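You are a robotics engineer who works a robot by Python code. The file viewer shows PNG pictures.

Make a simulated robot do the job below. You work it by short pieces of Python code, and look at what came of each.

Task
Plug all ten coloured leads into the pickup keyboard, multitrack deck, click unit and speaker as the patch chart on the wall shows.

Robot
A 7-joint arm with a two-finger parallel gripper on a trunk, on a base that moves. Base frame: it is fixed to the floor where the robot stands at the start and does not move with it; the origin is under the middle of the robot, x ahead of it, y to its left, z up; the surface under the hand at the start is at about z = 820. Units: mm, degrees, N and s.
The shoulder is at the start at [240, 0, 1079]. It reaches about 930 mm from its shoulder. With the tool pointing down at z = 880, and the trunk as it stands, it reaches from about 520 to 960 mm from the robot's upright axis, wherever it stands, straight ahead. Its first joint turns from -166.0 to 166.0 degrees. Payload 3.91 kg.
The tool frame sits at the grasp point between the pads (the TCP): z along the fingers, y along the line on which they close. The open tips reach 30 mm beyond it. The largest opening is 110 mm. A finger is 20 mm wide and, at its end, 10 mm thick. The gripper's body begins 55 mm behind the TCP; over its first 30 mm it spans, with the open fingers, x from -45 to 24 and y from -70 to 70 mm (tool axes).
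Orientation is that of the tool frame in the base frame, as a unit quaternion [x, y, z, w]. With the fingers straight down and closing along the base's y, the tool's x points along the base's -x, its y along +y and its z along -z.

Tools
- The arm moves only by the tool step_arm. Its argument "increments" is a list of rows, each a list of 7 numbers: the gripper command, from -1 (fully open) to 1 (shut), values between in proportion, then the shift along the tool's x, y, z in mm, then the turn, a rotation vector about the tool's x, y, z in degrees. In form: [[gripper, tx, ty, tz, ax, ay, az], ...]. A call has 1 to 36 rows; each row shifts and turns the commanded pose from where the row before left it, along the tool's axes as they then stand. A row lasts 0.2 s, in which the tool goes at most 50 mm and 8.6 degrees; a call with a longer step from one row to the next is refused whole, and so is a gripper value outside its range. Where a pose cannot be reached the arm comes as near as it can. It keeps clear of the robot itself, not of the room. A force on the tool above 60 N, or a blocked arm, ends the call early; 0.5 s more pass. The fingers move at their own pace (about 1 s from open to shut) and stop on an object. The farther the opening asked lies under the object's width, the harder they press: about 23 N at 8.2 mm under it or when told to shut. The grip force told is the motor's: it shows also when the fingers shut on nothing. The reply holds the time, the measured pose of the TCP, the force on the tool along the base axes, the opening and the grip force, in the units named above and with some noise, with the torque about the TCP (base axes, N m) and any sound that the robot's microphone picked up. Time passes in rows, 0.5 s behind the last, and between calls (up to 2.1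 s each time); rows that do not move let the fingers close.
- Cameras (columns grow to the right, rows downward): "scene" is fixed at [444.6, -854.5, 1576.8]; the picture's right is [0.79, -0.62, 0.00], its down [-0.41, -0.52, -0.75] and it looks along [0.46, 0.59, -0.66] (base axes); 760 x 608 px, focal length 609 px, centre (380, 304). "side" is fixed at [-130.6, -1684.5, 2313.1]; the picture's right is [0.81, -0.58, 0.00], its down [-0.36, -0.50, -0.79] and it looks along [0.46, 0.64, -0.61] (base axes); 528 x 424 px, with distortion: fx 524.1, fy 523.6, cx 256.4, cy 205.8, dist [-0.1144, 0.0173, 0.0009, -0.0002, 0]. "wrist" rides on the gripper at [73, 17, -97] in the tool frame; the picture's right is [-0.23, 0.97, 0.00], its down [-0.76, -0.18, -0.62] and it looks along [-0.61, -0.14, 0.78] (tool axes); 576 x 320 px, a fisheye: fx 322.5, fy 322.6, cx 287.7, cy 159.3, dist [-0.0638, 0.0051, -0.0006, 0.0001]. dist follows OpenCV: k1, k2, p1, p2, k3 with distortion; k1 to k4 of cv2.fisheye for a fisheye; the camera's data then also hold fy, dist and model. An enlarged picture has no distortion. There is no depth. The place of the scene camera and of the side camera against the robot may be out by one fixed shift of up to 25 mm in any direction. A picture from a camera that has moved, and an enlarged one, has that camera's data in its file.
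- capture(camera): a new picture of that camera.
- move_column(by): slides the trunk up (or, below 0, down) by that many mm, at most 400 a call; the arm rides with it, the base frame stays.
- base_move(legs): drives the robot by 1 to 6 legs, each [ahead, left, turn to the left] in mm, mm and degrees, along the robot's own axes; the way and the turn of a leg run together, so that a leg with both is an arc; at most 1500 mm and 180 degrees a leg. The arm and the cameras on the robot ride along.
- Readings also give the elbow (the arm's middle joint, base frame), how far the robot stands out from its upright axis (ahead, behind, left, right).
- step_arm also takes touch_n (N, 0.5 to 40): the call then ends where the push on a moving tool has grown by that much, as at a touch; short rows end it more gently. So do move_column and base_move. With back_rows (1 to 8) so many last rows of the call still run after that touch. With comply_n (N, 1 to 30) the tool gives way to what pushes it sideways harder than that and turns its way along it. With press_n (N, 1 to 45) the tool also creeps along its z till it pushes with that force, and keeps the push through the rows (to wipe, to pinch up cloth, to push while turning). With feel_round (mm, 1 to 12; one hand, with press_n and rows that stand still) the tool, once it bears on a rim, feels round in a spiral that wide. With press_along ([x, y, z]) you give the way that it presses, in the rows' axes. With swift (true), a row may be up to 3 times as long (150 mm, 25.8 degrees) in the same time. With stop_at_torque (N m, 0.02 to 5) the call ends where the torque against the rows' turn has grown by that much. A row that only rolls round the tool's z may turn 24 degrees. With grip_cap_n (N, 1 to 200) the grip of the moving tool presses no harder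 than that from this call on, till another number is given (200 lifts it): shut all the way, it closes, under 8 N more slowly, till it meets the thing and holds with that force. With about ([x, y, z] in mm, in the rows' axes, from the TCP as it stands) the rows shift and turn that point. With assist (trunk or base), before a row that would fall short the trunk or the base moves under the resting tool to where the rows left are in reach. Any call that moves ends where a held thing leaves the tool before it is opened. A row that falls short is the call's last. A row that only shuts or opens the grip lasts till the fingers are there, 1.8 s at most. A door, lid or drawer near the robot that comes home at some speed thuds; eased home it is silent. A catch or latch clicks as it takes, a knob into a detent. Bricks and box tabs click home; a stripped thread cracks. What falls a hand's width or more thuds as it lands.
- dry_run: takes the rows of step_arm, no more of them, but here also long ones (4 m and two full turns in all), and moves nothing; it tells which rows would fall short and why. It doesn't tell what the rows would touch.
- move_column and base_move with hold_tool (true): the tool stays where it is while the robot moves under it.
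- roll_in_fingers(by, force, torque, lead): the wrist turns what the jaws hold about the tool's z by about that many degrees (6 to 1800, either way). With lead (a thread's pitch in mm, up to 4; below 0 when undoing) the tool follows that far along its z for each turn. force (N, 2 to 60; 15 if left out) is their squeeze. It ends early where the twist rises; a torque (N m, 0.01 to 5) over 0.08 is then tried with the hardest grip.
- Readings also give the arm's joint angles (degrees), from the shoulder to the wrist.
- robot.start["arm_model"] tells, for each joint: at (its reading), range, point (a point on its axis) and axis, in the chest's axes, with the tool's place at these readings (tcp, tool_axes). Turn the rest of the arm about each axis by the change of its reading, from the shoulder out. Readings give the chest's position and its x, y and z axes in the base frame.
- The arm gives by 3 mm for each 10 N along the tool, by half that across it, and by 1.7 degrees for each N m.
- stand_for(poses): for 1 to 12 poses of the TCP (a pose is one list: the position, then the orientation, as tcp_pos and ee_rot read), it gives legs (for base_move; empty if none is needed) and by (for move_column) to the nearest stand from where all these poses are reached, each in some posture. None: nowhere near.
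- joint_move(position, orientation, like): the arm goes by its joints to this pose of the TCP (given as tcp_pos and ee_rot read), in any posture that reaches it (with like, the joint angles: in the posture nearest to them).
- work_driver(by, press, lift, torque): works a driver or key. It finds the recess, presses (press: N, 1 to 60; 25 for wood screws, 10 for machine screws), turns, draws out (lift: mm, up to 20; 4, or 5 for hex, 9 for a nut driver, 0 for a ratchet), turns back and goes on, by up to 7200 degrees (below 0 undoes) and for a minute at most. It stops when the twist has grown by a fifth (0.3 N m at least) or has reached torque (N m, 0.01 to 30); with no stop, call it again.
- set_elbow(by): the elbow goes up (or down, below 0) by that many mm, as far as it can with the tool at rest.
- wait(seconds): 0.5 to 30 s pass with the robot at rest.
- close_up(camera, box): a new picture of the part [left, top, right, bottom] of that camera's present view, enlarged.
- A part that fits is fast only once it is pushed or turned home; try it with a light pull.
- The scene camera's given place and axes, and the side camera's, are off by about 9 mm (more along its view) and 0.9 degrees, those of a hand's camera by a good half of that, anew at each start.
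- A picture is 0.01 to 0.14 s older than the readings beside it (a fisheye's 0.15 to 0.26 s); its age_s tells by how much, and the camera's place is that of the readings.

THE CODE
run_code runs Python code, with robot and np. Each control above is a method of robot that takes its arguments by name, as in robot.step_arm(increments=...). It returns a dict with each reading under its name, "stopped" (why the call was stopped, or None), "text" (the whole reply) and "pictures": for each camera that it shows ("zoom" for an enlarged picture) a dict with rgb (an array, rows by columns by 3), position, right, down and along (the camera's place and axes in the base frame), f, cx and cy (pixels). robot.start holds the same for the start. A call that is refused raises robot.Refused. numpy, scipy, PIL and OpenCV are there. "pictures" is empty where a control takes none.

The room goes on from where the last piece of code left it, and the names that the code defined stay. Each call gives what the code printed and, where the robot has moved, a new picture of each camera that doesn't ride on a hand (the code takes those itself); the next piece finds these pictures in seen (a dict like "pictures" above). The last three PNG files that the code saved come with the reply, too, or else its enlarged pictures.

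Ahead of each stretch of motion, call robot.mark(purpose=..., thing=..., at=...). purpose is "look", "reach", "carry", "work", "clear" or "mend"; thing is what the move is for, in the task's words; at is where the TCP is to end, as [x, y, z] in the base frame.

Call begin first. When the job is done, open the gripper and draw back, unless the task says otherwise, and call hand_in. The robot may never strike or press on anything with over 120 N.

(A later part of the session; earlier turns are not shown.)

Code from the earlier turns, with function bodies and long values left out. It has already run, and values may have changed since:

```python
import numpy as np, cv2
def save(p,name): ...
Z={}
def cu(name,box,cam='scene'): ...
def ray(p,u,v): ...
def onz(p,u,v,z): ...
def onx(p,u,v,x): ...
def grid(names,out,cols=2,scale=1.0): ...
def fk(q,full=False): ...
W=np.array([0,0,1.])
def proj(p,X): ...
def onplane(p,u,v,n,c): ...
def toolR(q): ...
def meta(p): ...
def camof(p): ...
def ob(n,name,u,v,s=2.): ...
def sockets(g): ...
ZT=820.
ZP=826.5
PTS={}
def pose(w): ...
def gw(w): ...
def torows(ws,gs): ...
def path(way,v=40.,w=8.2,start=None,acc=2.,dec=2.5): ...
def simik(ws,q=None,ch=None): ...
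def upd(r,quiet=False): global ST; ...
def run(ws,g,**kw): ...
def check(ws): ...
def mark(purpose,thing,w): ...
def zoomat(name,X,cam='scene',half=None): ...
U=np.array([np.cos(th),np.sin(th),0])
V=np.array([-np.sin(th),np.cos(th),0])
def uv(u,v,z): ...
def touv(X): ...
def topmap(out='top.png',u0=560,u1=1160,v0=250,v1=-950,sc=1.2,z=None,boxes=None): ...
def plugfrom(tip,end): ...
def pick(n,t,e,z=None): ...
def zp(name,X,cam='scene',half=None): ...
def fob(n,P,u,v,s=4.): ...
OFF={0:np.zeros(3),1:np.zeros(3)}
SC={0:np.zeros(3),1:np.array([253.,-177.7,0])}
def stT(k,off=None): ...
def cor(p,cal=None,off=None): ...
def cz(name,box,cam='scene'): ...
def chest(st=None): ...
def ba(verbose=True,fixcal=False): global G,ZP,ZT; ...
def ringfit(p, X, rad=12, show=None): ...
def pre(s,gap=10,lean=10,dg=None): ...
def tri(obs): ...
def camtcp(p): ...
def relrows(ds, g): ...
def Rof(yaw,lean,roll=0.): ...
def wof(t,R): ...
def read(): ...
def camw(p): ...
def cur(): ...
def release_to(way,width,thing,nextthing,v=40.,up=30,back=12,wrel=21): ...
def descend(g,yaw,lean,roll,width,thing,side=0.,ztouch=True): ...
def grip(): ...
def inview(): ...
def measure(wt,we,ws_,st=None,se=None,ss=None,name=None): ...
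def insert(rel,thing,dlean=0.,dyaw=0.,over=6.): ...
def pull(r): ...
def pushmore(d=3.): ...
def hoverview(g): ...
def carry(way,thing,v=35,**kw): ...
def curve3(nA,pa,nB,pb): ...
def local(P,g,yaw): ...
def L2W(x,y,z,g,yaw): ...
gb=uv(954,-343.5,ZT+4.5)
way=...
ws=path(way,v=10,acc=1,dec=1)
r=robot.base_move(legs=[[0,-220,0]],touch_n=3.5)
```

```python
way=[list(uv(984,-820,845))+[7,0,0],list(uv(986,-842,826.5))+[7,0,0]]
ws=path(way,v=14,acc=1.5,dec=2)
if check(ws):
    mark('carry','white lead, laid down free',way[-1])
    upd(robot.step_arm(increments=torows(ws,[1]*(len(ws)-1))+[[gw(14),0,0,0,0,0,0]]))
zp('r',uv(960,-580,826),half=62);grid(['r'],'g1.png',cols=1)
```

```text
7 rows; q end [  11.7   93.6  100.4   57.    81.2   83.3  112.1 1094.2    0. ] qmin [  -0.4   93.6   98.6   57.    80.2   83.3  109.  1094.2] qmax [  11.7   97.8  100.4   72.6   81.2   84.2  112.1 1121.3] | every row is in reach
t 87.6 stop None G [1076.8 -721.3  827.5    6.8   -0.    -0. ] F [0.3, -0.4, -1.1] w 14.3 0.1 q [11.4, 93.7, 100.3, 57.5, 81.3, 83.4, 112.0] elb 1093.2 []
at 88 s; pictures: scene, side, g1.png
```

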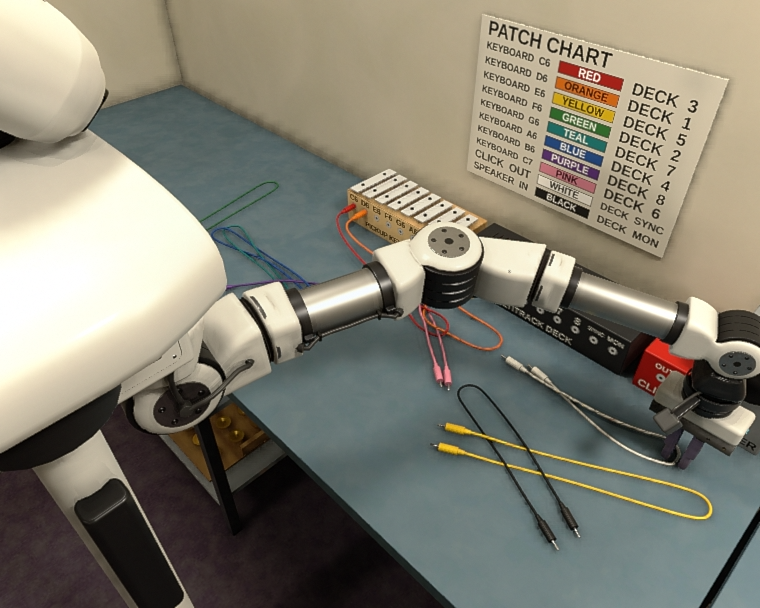

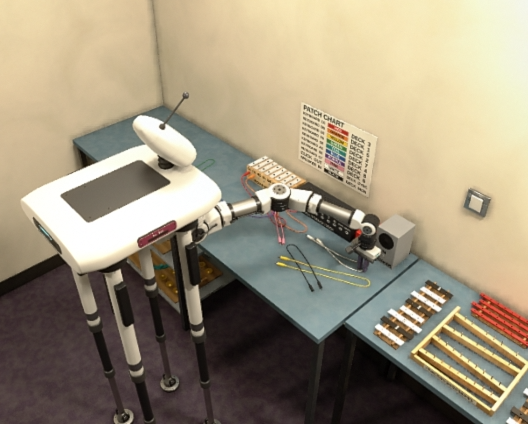

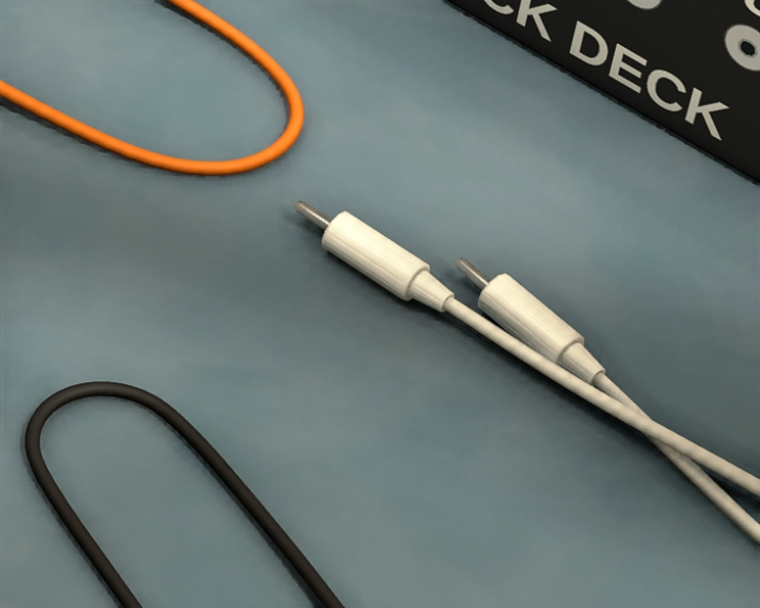

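```python
PTS['SCLICK']=onz(cor(Z['spk']),358,275,864.3);PTS['SSPK']=onz(cor(Z['spk']),649,439,864.3)
print(touv(PTS['SCLICK']),touv(PTS['SSPK']),[touv(onz(cor(Z['spk']),*px,ZT)) for px in [(243,298),(416,398),(478,436),(742,590)]])
g,yaw,_,_=pick('r',(297,205),(448,304))
hov=list(g+[0,0,32])+[yaw,5,0]
def reach(way,width,thing,v=40.,w0=None,n0=2):
    ws=path(way,v=v)
    if not check(ws): return None
    mark('reach',thing,way[-1]);return run(ws,[gw(w0) if (w0 and i<n0) else gw(width) for i in range(len(ws)-1)])
c=cur()
reach([list(c[:3]+W*35)+[10,0,0],list(uv(965,-650,880))+[70,4,0],hov],24,'white lead, first plug',w0=14)
hoverview(g)
```

```text
[1077.5 -763.8  864.3] [1077.2 -873.9  864.3] [array([1080.6, -727.6,  819.3]), array([1080.9, -800. ,  819.3]), array([1080. , -825.1,  819.3]), array([1079.9, -922.8,  819.3])]
r (array([1034.1, -453.3,  825.1]), np.float64(95.56716157940262), np.float64(0.0), np.float64(51.19137157004412)) uv [ 974.7 -570.   825.1]
14 rows; q end [ -27.6  106.1  103.4   96.7   77.3   79.8   25.6 1169.6    0. ] qmin [ -27.6   93.7   98.9   57.3   77.3   79.8   25.6 1094.7] qmax [  11.5  106.2  103.4   96.7   81.3   86.   112.2 1171.5] | every row is in reach
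t 90.9 stop None G [1034.3 -454.   857.8   95.7    4.8   -0. ] F [-0.1, -0.4, 0.1] w 24.1 0.0 q [-27.9, 105.8, 102.9, 96.9, 77.6, 80.0, 25.4] elb 1169.3 []
at 91 s; pictures: scene, side, g1.png
```

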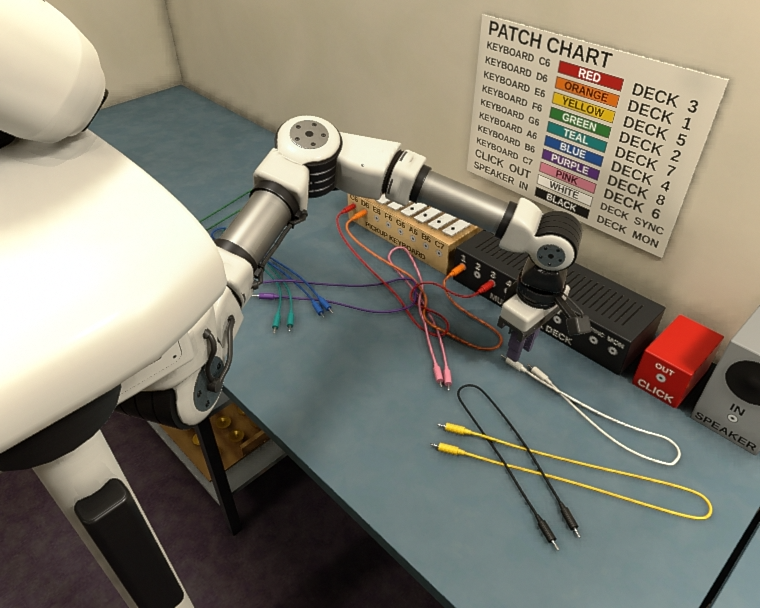

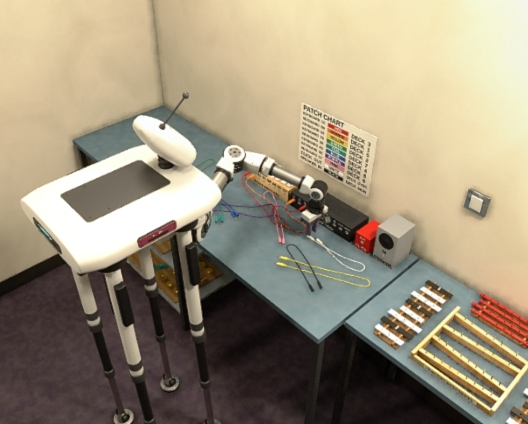

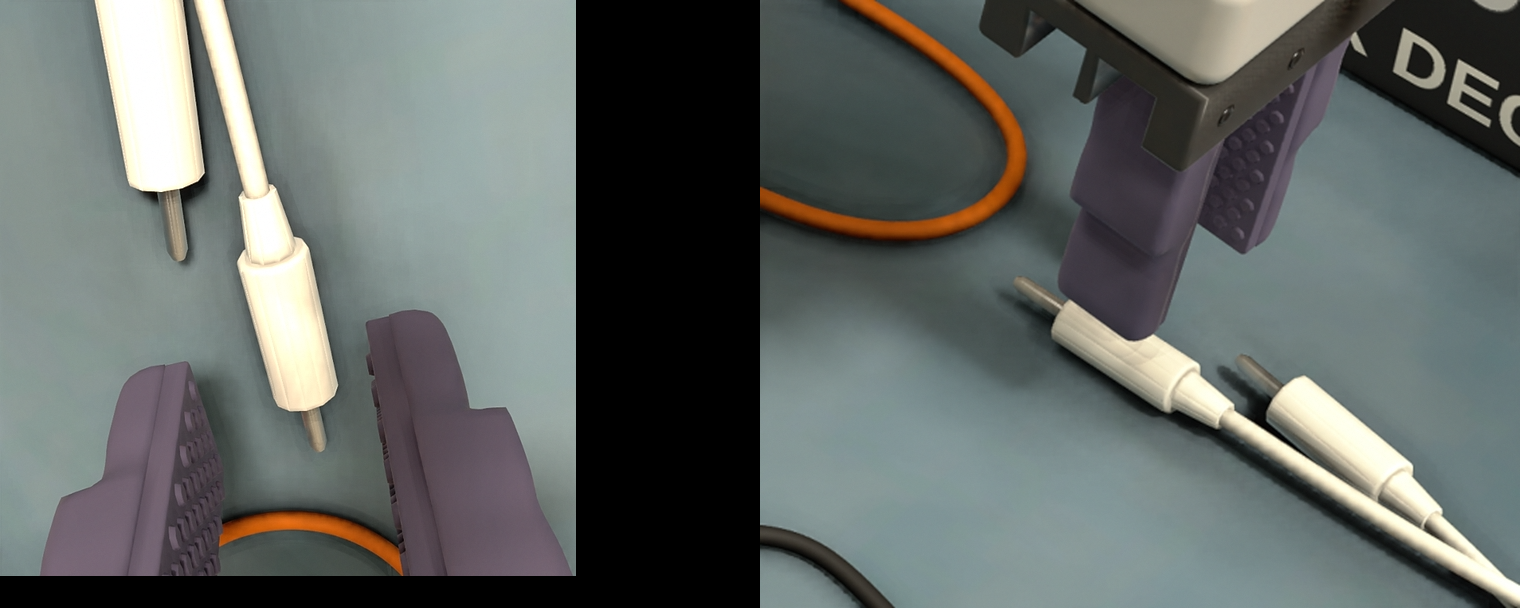

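```python
gs_,_,_,_=pick('hs',(256,281),(467,416));g,yaw,_,_=pick('h',(319,450),(258,192))
print('stand offset',touv(gs_-g))
OFF[2][:2]+=0.7*(gs_-g)[:2]
g,yaw,_,_=pick('h',(319,450),(258,192))
r=descend(g,yaw,5,0,22,'white lead, first plug')
if cur()[2]<827 and grip():
    c=cur();p=pre('CLICK',lean=5,dg=30)+[0,0,1,0,0,0]
    carry([list(c[:3]+W*28+U*3)+[c[3]-4,5,0],list(uv(1015,-670,885))+[50,5,0],list(uv(1026,-750,874))+[14,5,0],p],'white lead to CLICK OUT',v=30)
inview()
```

```text
hs (array([1034.5, -453.1,  825.1]), np.float64(96.37249954978817), np.float64(0.0), np.float64(51.38802580228038)) uv [ 975.1 -569.8  825.1]
h (array([1034. , -451.8,  825.1]), np.float64(94.7928107452861), np.float64(0.0), np.float64(50.93323997382371)) uv [ 974.8 -568.5  825.1]
stand offset [ 0.3 -1.3  0. ]
h (array([1034.3, -452.7,  825.1]), np.float64(94.7928107452861), np.float64(0.0), np.float64(50.93323997382371)) uv [ 975.  -569.4  825.1]
t 93.2 stop stopped in row 9: the force on the tool changed by as much as was asked; the commanded pose now lies on the row's line, as far along as the tool got G [1034.3 -452.8  824.6   94.7    5.6   -0. ] F [0.6, 0.0, 1.4] w 22.4 0.0 q [-27.0, 103.4, 105.8, 96.9, 80.5, 78.1, 25.4] elb 1151.6 []
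t 93.9 stop None G [1034.5 -452.7  824.8   94.7    5.6   -0. ] F [0.3, 0.0, 0.4] w 10.5 23.1 q [-27.0, 103.5, 105.8, 96.9, 80.5, 78.1, 25.4] elb 1153.6 ['mean force: [-0.32, -0.07, 0.5]']
14 rows; q end [   0.4   97.9   99.5   65.1   83.4   82.6  115.5 1121.2    0. ] qmin [ -27.7   97.9   99.3   65.1   78.3   78.1   25.5 1121.2] qmax [   0.4  105.5  105.8   96.7   83.4   84.   115.5 1167. ] | every row is in reach
t 97.1 stop None G [1117.9 -637.2  866.     6.7    5.1   -0.4] F [0.1, -1.3, -0.4] w 10.5 22.9 q [-0.3, 97.8, 99.2, 66.1, 83.5, 82.4, 115.1] elb 1121.8 []
at 97 s; pictures: scene, side, g1.png
```

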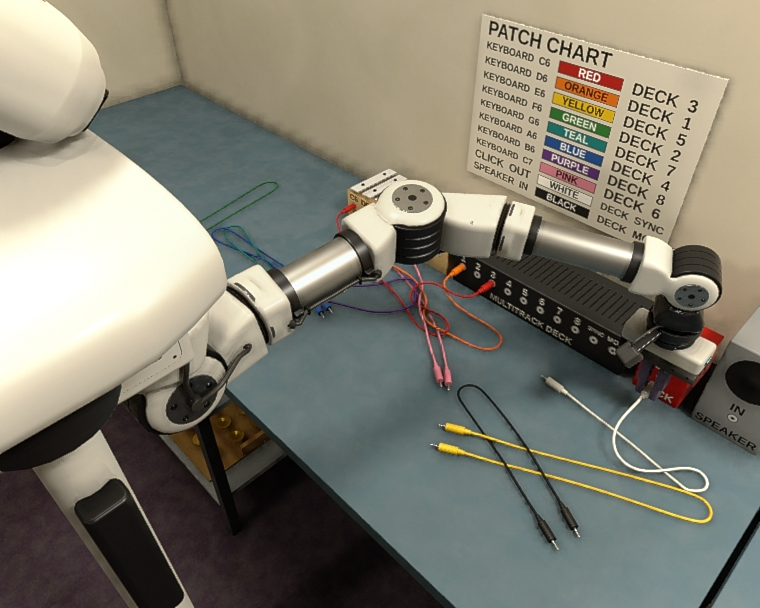

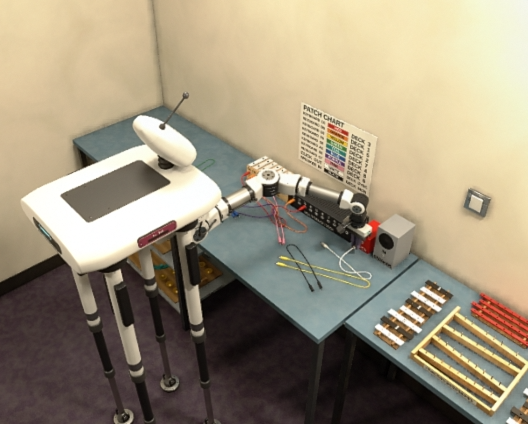

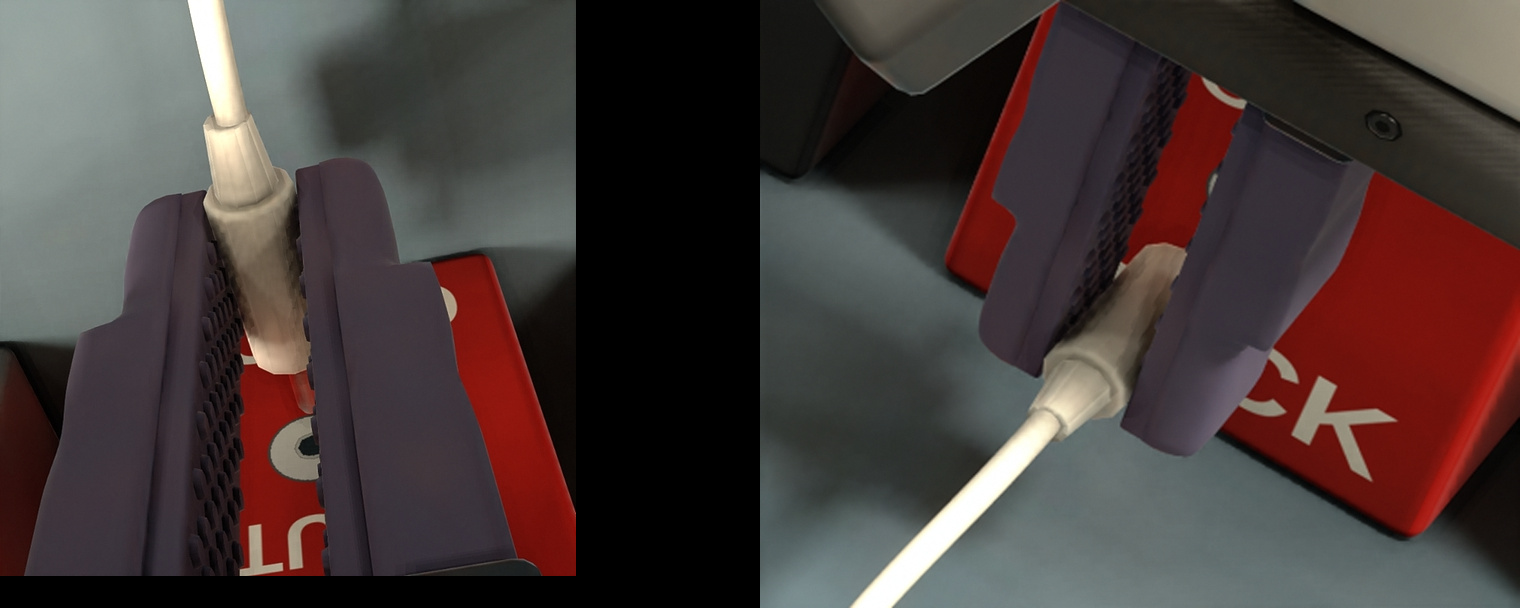

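```python
def measure_w(wt,we,ws_,ztouch,name=None):
    p=cor(Z['i2']);cw=camw(Z['i2']);c=cur();dz=cw[2]-c[2]
    tip=onz(p,*wt,cw[2]-1.5);end=onz(p,*we,cw[2]-.5);so=onz(p,*ws_,863.6+dz)
    rel=so-tip;rel[2]=ztouch+38.7-c[2]+.6
    print('tip',touv(tip),'end',touv(end),'sock',touv(so),'len',round(np.linalg.norm(tip-end),1),'yaw',round(plugfrom(tip,end)[1],1),'rel',touv(rel),'tip-G',touv(tip-cw[:3]))
    return rel
rel=measure_w((307,412),(228,122),(310,448),824.8)
if np.abs(touv(rel)[1:]).max()<4: print(insert(rel,'white plug into CLICK OUT',over=5.3))
inview();zp('r',uv(960,-630,826),half=45);grid(['r'],'g2.png',cols=1)
```

```text
tip [1068.2 -763.4  864.2] end [1016.4 -763.1  865.2] sock [1077.3 -764.6  863.3] len 51.8 yaw 6.3 rel [ 9.1 -1.2 -1.9] tip-G [31.2 -0.6 -1.5]
t 99.7 stop None G [1142.4 -635.5  864.1    6.9    4.3   -0.1] F [-12.4, 2.8, 0.2] w 10.5 23.1 q [3.3, 96.6, 99.4, 56.7, 82.9, 83.6, 120.7] elb 1112.2 ['mean force: [-13.16, 2.78, 0.66]', 'heard: snap']
went [24.5 -1.2 -1.9] needed 24.1
t 100.6 stop None G [1141.7 -636.4  863.8    7.     5.    -0.2] F [-1.5, 2.3, -0.7] w 10.5 23.3 q [2.7, 96.8, 99.4, 58.1, 83.4, 83.0, 119.7] elb 1114.4 ['mean force: [-1.06, 2.47, -0.12]']
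after pull [23.7 -2.  -2.2]
True
at 101 s; pictures: scene, side, g1.png, g2.png
```

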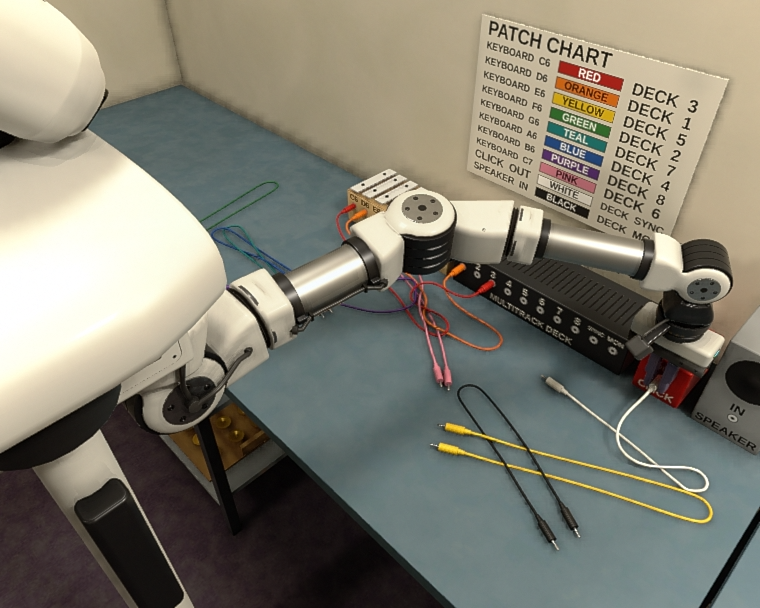

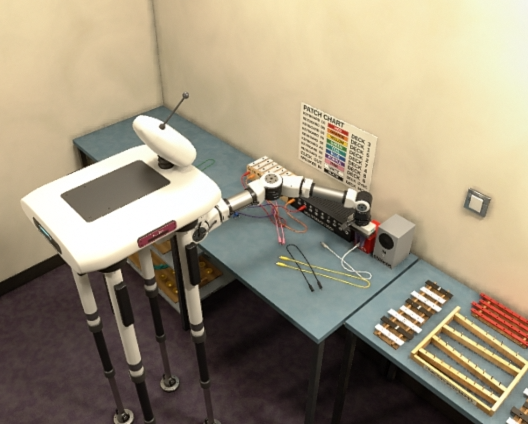

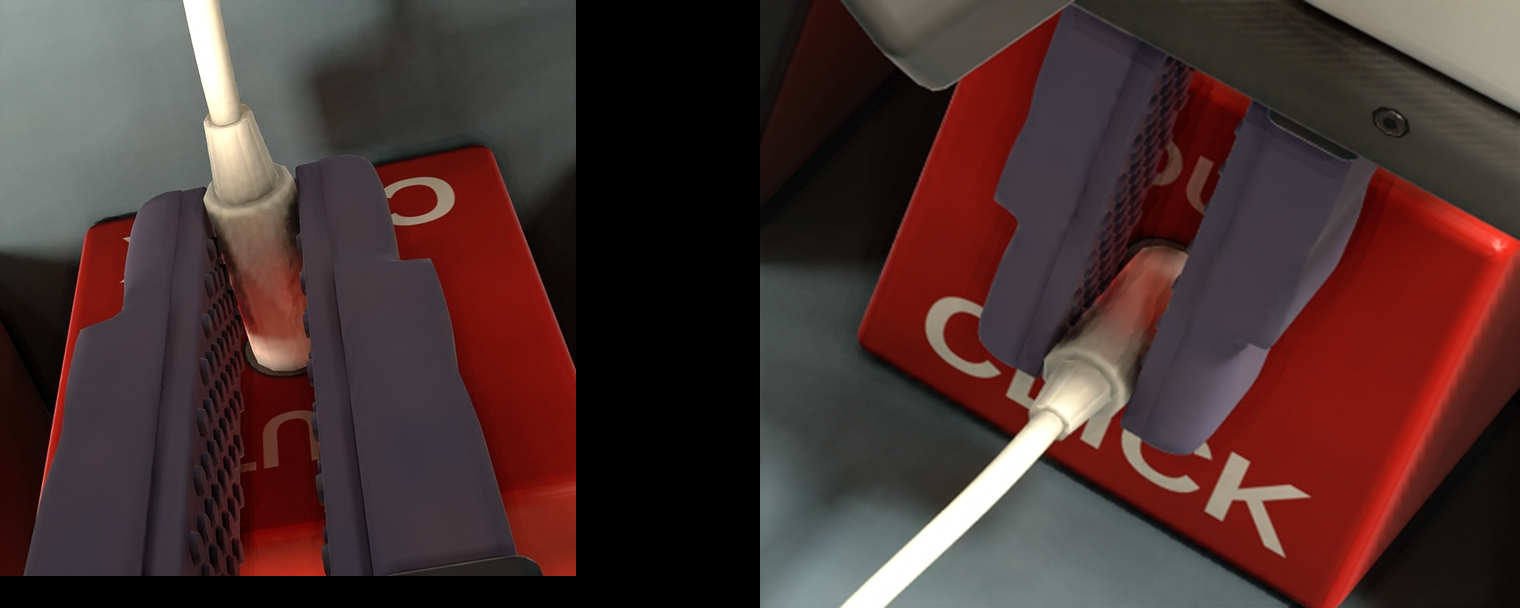

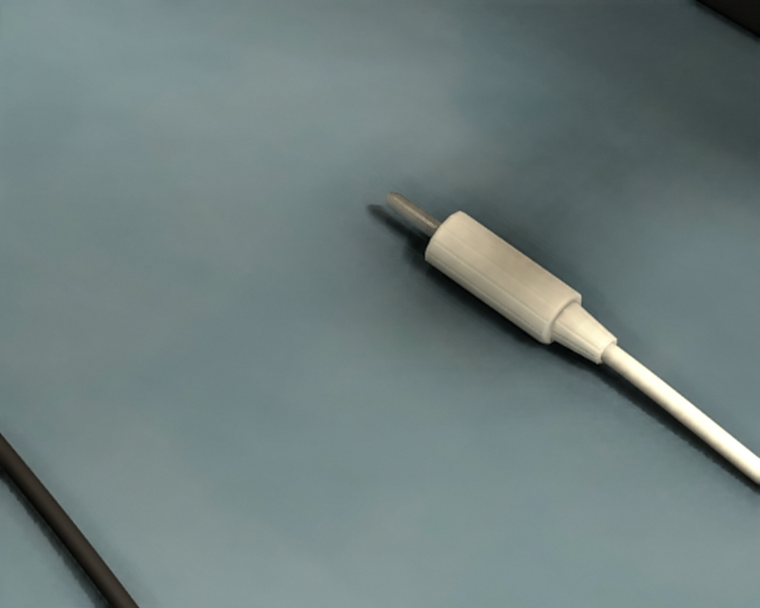

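```python
def pull(r):
    f=-np.array(r.get('mean force',r['wrist_force']))@U;b=max(f,0)*.4+2.2
    return upd(robot.step_arm(increments=relrows([-U*b/2,-U*b/2,U*0,U*0],1)))
g,yaw,_,_=pick('r',(389,195),(609,351))
hov=list(g+[0,0,32])+[yaw,5,0]
release_to([list(uv(1000,-690,900))+[55,5,0],hov],26,'white plug in CLICK OUT','white lead, second plug')
hoverview(g)
```

```text
r (array([1050.9, -525.4,  825.1]), np.float64(92.49861733134529), np.float64(0.0), np.float64(52.02158550070619)) uv [ 983.  -643.5  825.1]
14 rows; q end [ -17.   103.9  103.3   88.5   77.7   82.    25.8 1156.4    0. ] qmin [ -17.    96.7   98.    57.9   77.6   82.    25.8 1114.5] qmax [   2.9  104.9  103.3   88.5   83.5   85.6  119.8 1164.7] | every row is in reach
t 104.7 stop None G [1051.1 -524.7  857.3   92.2    4.8    0.2] F [0.7, 0.9, -0.1] w 25.6 0.0 q [-17.3, 103.7, 103.0, 88.6, 77.7, 82.1, 26.2] elb 1155.0 []
at 105 s; pictures: scene, side, g1.png
```

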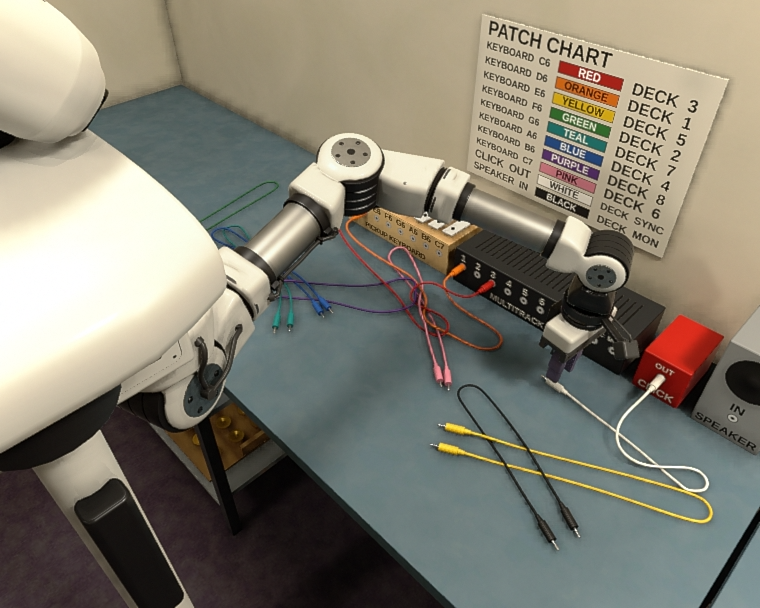

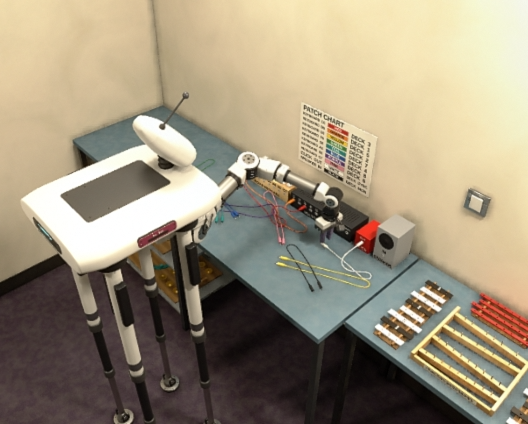

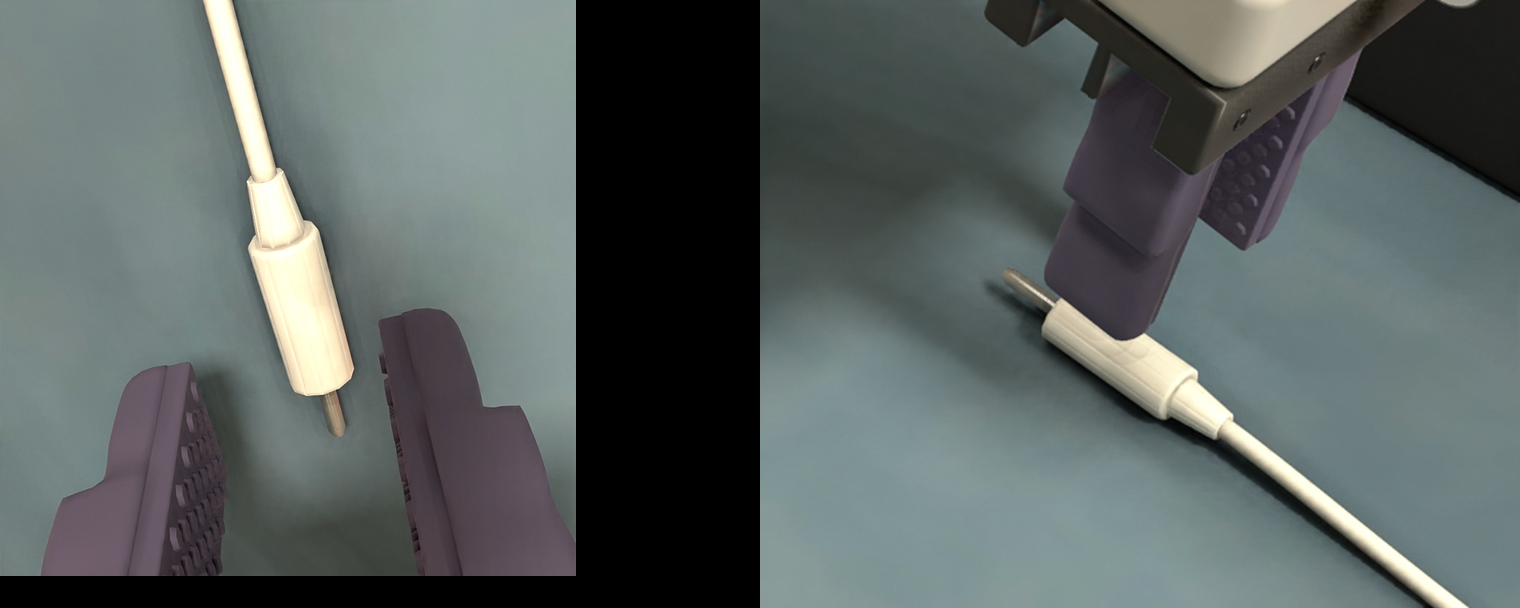

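```python
def preg(s,zt,lean=5,dg=30.5,gap=10):
    p=pre(s,gap=gap,lean=lean,dg=dg);p[2]=zt+38.7;return p
g,yaw,_,_=pick('h',(339,436),(266,175))
r=descend(g,yaw,5,0,26,'white lead, second plug')
if cur()[2]<827 and grip():
    c=cur();zt=c[2];p=preg('SYNC',zt)
    carry([list(c[:3]+W*22+V*4)+[c[3]-8,5,0],list(uv(1005,-638,868))+[35,5,0],p],'white lead to deck SYNC',v=30)
inview()
```

```text
h (array([1049. , -524.7,  825.1]), np.float64(93.74560721443623), np.float64(0.0), np.float64(50.88230929643771)) uv [ 981.1 -642.7  825.1]
t 107.1 stop stopped in row 9: the force on the tool changed by as much as was asked; the commanded pose now lies on the row's line, as far along as the tool got G [1048.9 -524.4  824.3   93.6    5.1   -0.1] F [-0.8, 0.3, 0.4] w 25.6 0.0 q [-16.8, 101.5, 105.4, 89.1, 80.1, 79.7, 23.7] elb 1138.0 []
t 107.8 stop None G [1048.6 -524.5  824.2   93.6    5.1   -0.1] F [0.4, 0.0, -0.8] w 10.7 23.2 q [-16.8, 101.5, 105.4, 89.2, 80.1, 79.7, 23.7] elb 1138.0 ['mean force: [-0.04, -0.12, 0.36]']
13 rows; q end [ -17.6   99.4   98.8   81.8   83.8   80.5  116.9 1131.7    0. ] qmin [ -19.6   99.4   98.8   81.8   79.4   79.7   23.8 1131.7] qmax [ -16.8  103.4  105.5   90.9   83.8   81.6  116.9 1154.1] | every row is in reach
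t 111.0 stop None G [1104.  -522.4  863.6    7.     5.     0.2] F [0.3, -0.9, -0.7] w 10.7 22.8 q [-17.5, 99.5, 98.8, 81.9, 83.8, 80.7, 116.4] elb 1133.5 []
at 111 s; pictures: scene, side, g1.png
```

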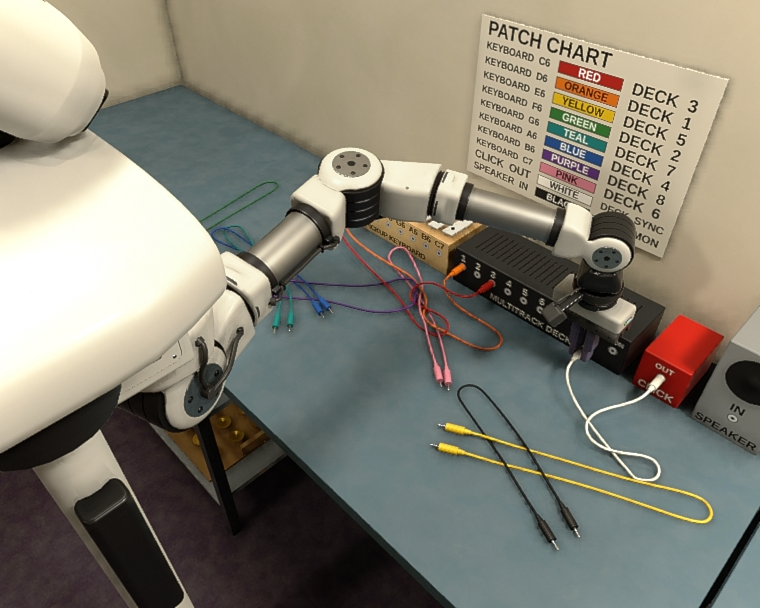

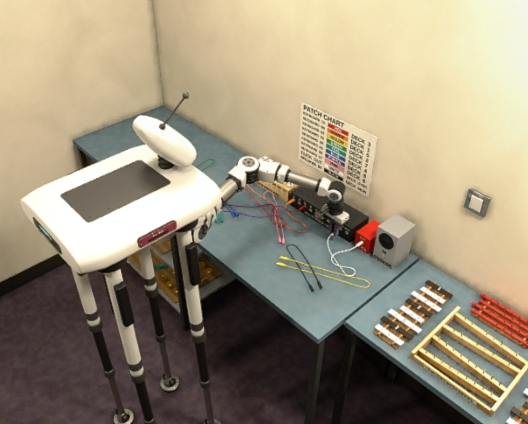

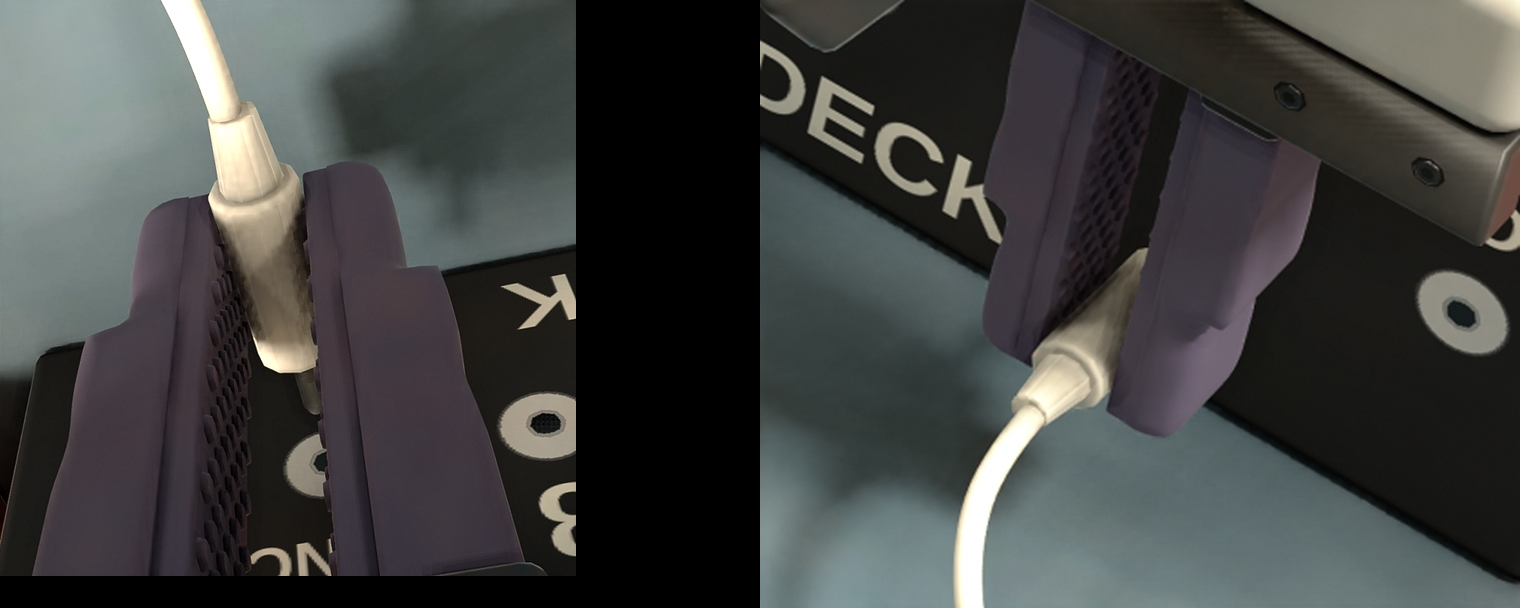

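```python
rel=measure_w((315,414),(233,113),(323,465),zt+.3)
if np.abs(touv(rel)[1:]).max()<4: print(insert(rel,'white plug into deck SYNC',over=5.3))
inview();zp('r',uv(775,-770,826),half=45);zp('r2',uv(1075,-865,910),half=62);grid(['r','r2'],'g2.png')
```

```text
tip [1067.3 -646.6  863.1] end [1014.1 -646.6  864.1] sock [1077.5 -647.3  864.6] len 53.2 yaw 6.7 rel [10.2 -0.7  0.2] tip-G [31.  -0.1 -1.5]
t 113.5 stop None G [1129.8 -519.6  863.7    7.1    4.3    0.4] F [-14.1, 2.5, 2.6] w 10.6 22.8 q [-14.6, 98.5, 99.0, 74.1, 83.1, 81.9, 121.2] elb 1128.1 ['mean force: [-13.53, 1.76, 2.67]', 'heard: snap']
went [25.9 -0.2  0.1] needed 25.2
t 114.4 stop None G [1129.7 -519.6  863.6    7.2    5.4    0.2] F [6.1, 1.6, -0.4] w 10.6 22.9 q [-15.3, 98.9, 99.0, 75.8, 84.0, 81.0, 119.9] elb 1130.9 ['mean force: [5.67, 1.4, -0.22]']
after pull [25.8 -0.2  0. ]
True
at 114 s; pictures: scene, side, g1.png, g2.png
```

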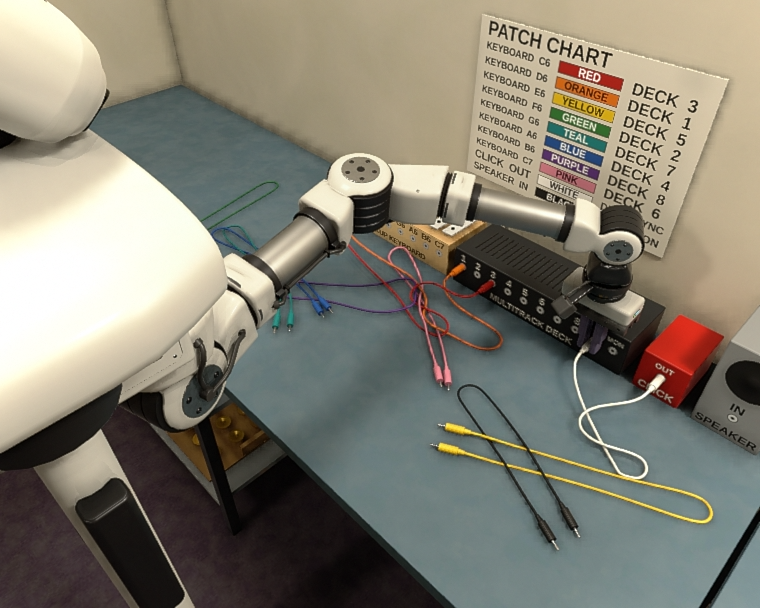

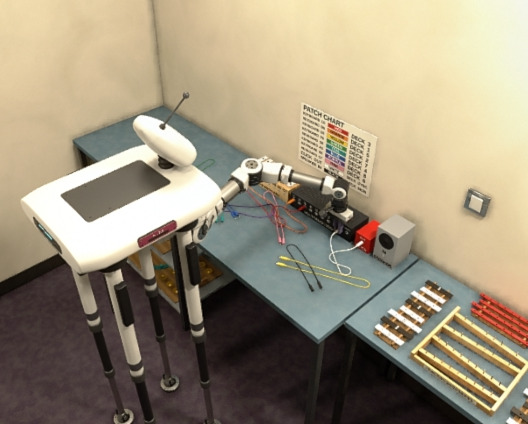

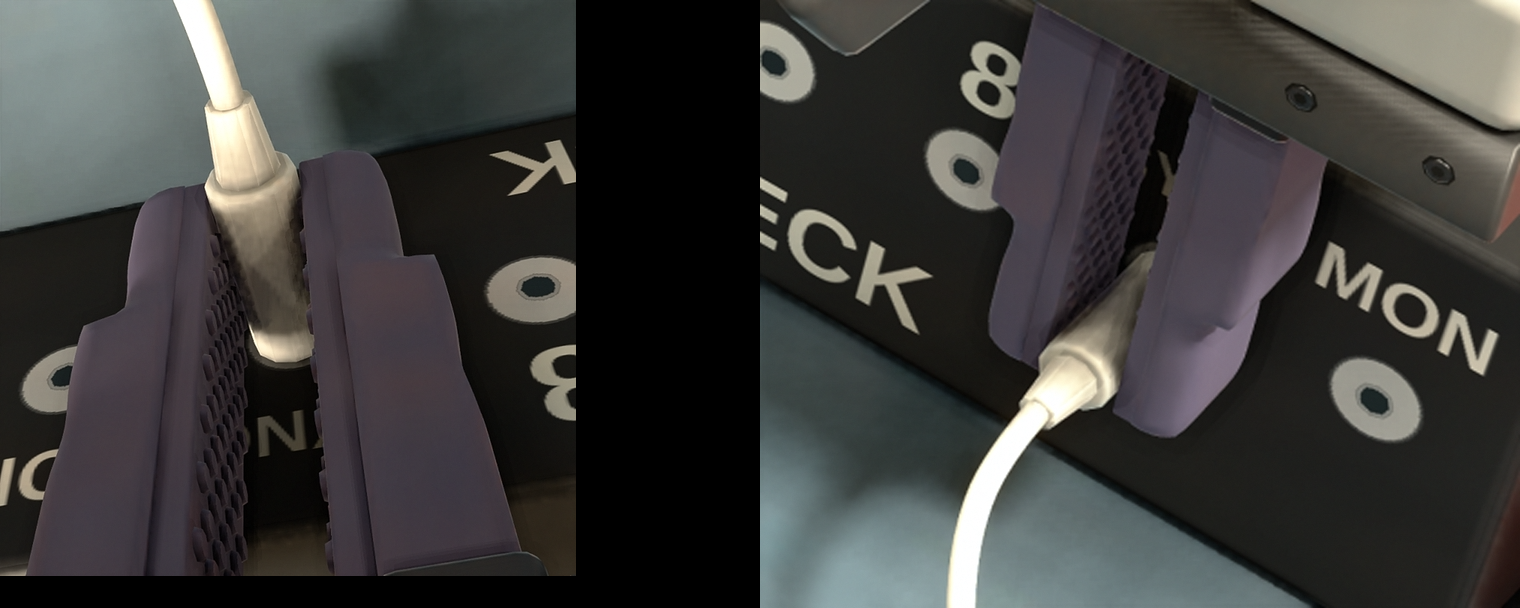

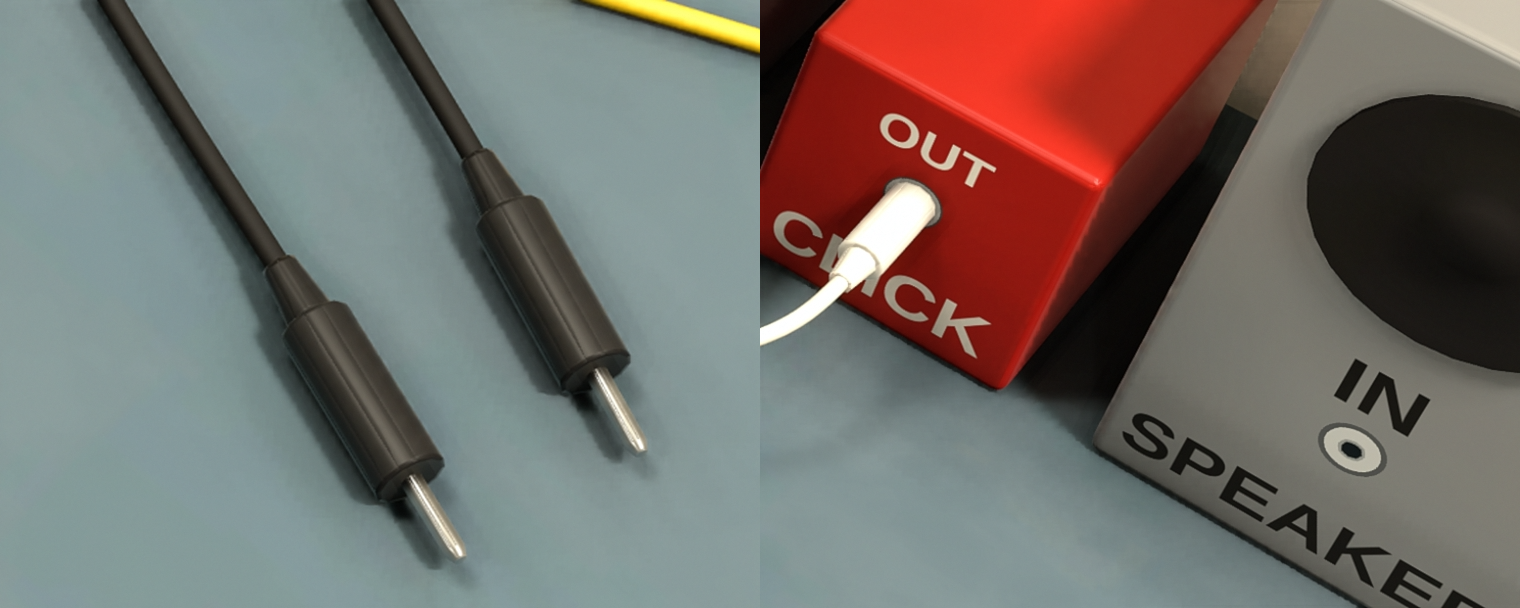

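```python
def pull(r):
    f=-np.array(r.get('mean force',r['wrist_force']))@U;b=max(f,0)*.38+1.8
    return upd(robot.step_arm(increments=relrows([-U*b/2,-U*b/2,U*0,U*0],1)))
zp('r',uv(875,-465,826),half=48);zp('r2',uv(985,-320,835),half=62);grid(['r','r2'],'g2.png')
```

```text
at 114 s; pictures: g2.png
```

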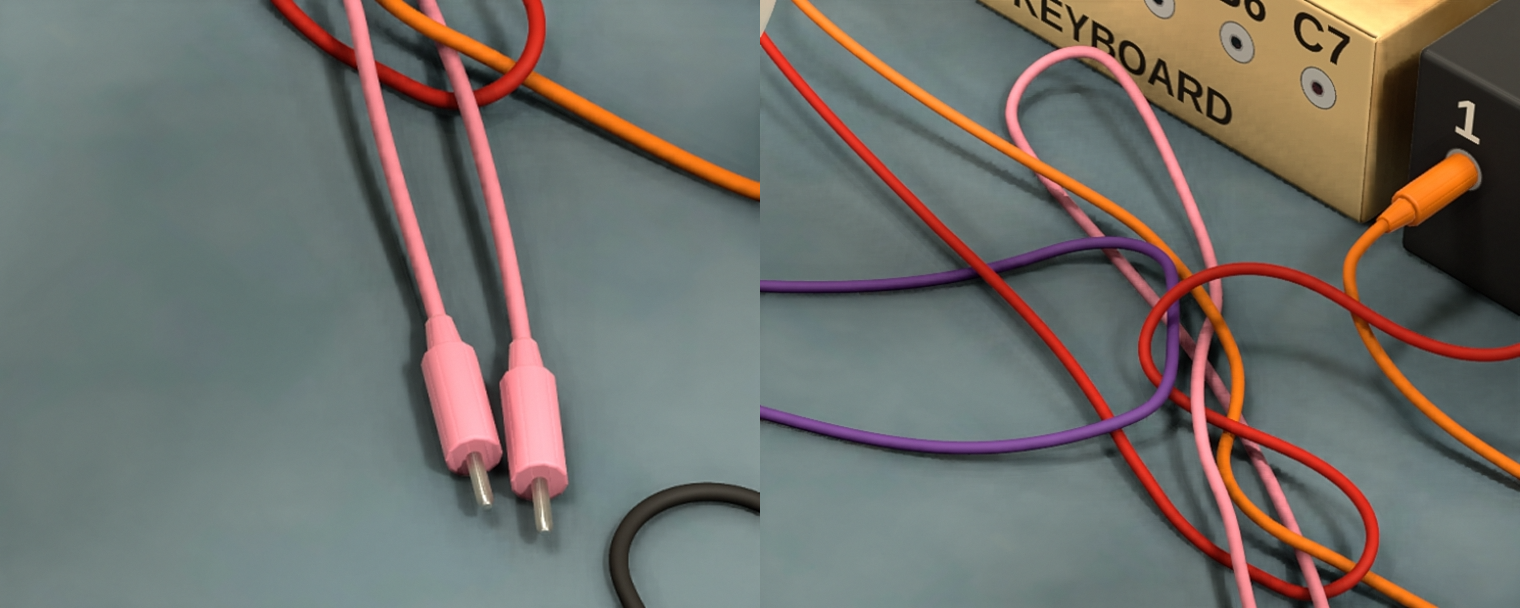

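```python
g,yaw,_,_=pick('r',(545,530),(522,341));g1,yaw1,_,_=pick('r',(487,506),(437,319))
pc=cor(Z['r'])
print(local(np.array([onz(pc,*px,ZP) for px in [(487,506),(473,455),(447,350),(437,319),(415,250),(392,180),(372,100)]]),g,yaw))
print(local(np.array([onz(pc,*px,ZP) for px in [(512,290),(497,220),(478,140)]]),g,yaw))
hy=yaw+180
hov=L2W(-36,0,42,g,yaw)+[hy,-5,0]
release_to([list(uv(930,-540,905))+[45,0,0],hov],14,'white plug in deck SYNC','pink lead, first plug')
zp('h',L2W(-15,0,6,g,yaw),'wrist',half=100);zp('hs',L2W(-15,0,15,g,yaw),half=45);grid(['h','hs'],'g1.png')
```

```text
r (array([ 926.3, -402.4,  825.1]), np.float64(-127.47775566835317), np.float64(-2.4945671251806e-13), np.float64(52.22369782625675)) uv [ 873.5 -506.9  825.1]
r (array([ 918.6, -388.2,  825.1]), np.float64(-120.66082239197293), np.float64(0.0), np.float64(52.621189852501296)) uv [ 867.4 -491.9  825.1]
[[ 23.1 -11.3   5.8]
 [  9.2 -13.    5.8]
 [-20.2 -16.1   5.8]
 [-29.2 -17.5   5.8]
 [-49.5 -20.7   5.8]
 [-70.8 -24.2   5.8]
 [-95.9 -26.9   5.8]]
[[-37.4  -0.8   5.8]
 [-58.3  -2.2   5.8]
 [-83.   -4.3   5.8]]
10 rows; q end [ -51.1  102.9   96.2  115.7   76.    77.4   72.4 1154.7    0. ] qmin [ -51.1   98.8   93.2   75.7   74.8   77.4   72.  1127.6] qmax [ -15.2  106.7   99.   115.7   84.    83.2  119.9 1179.4] | every row is in reach
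t 118.0 stop None G [ 946.1 -371.3  861.3   52.3   -5.5   -0.1] F [0.4, 0.4, -0.8] w 13.3 0.0 q [-51.8, 102.7, 96.0, 115.9, 75.7, 77.5, 73.2] elb 1152.5 []
at 118 s; pictures: scene, side, g1.png
```

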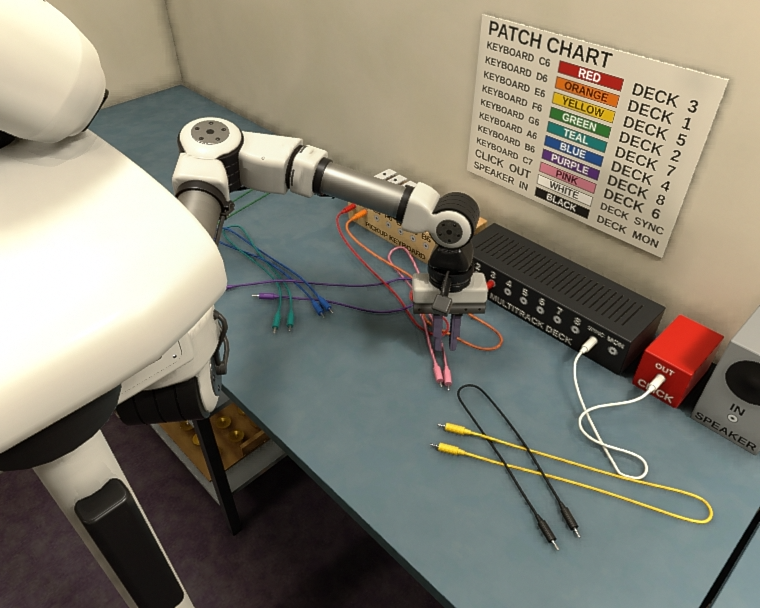

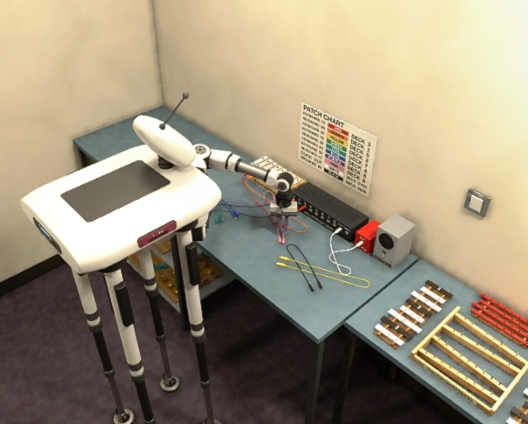

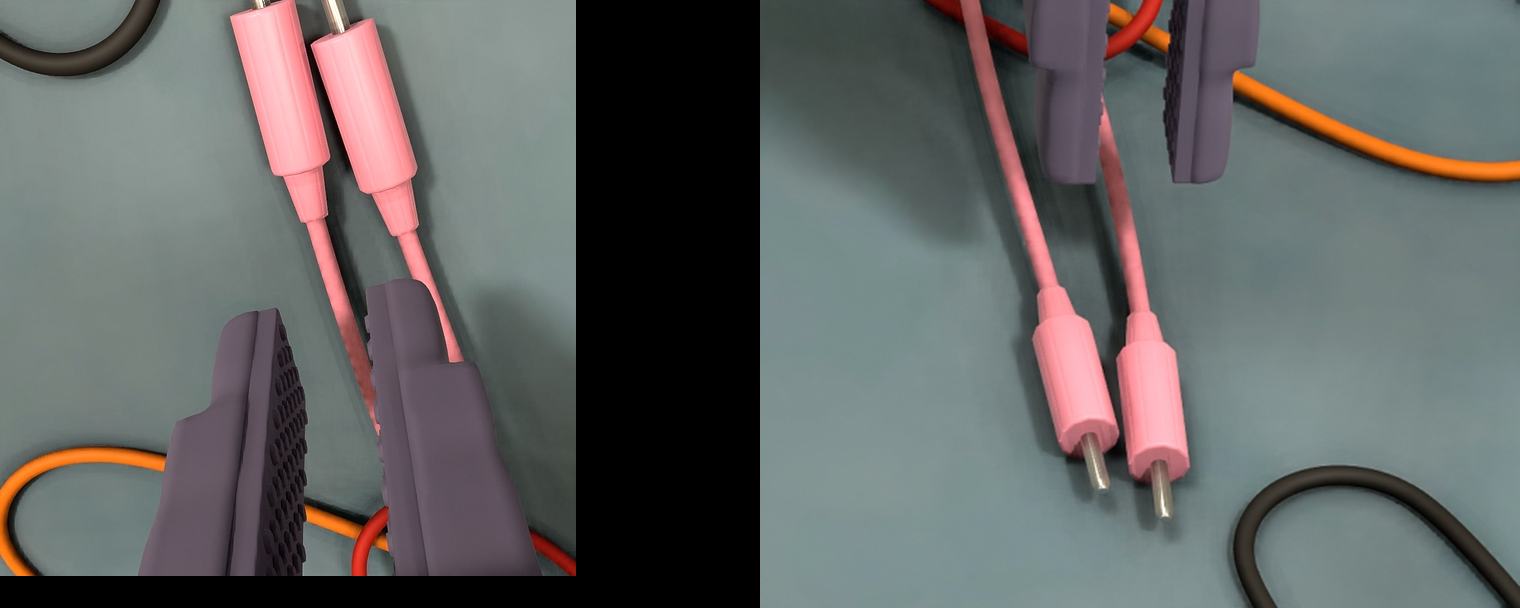

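```python
pw=cor(Z['h']);print(local(np.array([onz(pw,*px,ZP) for px in [(313,217),(345,330),(402,232),(455,360)]]),g,yaw),local(cur(),g,yaw))
dl=local(onz(pw,313,217,ZP),g,yaw)[0]-[-22.5,0,0];print(dl)
gw_=np.array(L2W(dl[0],dl[1],ZP-ZT,g,yaw))
way=[L2W(-42,1.5,22,gw_,yaw)+[hy,-5,0],L2W(-42,1.5,7.0,gw_,yaw)+[hy,-5,0]]
mark('reach','pink lead, first plug',list(gw_)+[hy,-5,0])
ws=path(way,v=8,acc=1,dec=2.5);upd(robot.step_arm(increments=torows(ws,[gw(13.3)]*(len(ws)-1))+[[gw(40),0,0,0,0,0,0]]))
zp('h',L2W(-15,0,6,g,yaw),'wrist',half=110);zp('hs',L2W(-15,0,10,g,yaw),half=40);grid(['h','hs'],'g1.png')
```

```text
[[-22.4  -1.8   5.8]
 [-47.4  -2.8   5.8]
 [-29.4 -18.5   5.8]
 [-59.7 -24.7   5.8]] [[-36.7  -3.2  42. ]]
[ 0.1 -1.8  5.8]
t 120.0 stop None G [ 952.9 -371.2  826.4   52.3   -5.     0.1] F [-0.5, 0.0, -0.1] w 39.3 0.1 q [-50.3, 100.3, 100.0, 114.8, 79.7, 75.2, 72.9] elb 1137.3 []
at 120 s; pictures: scene, side, g1.png
```

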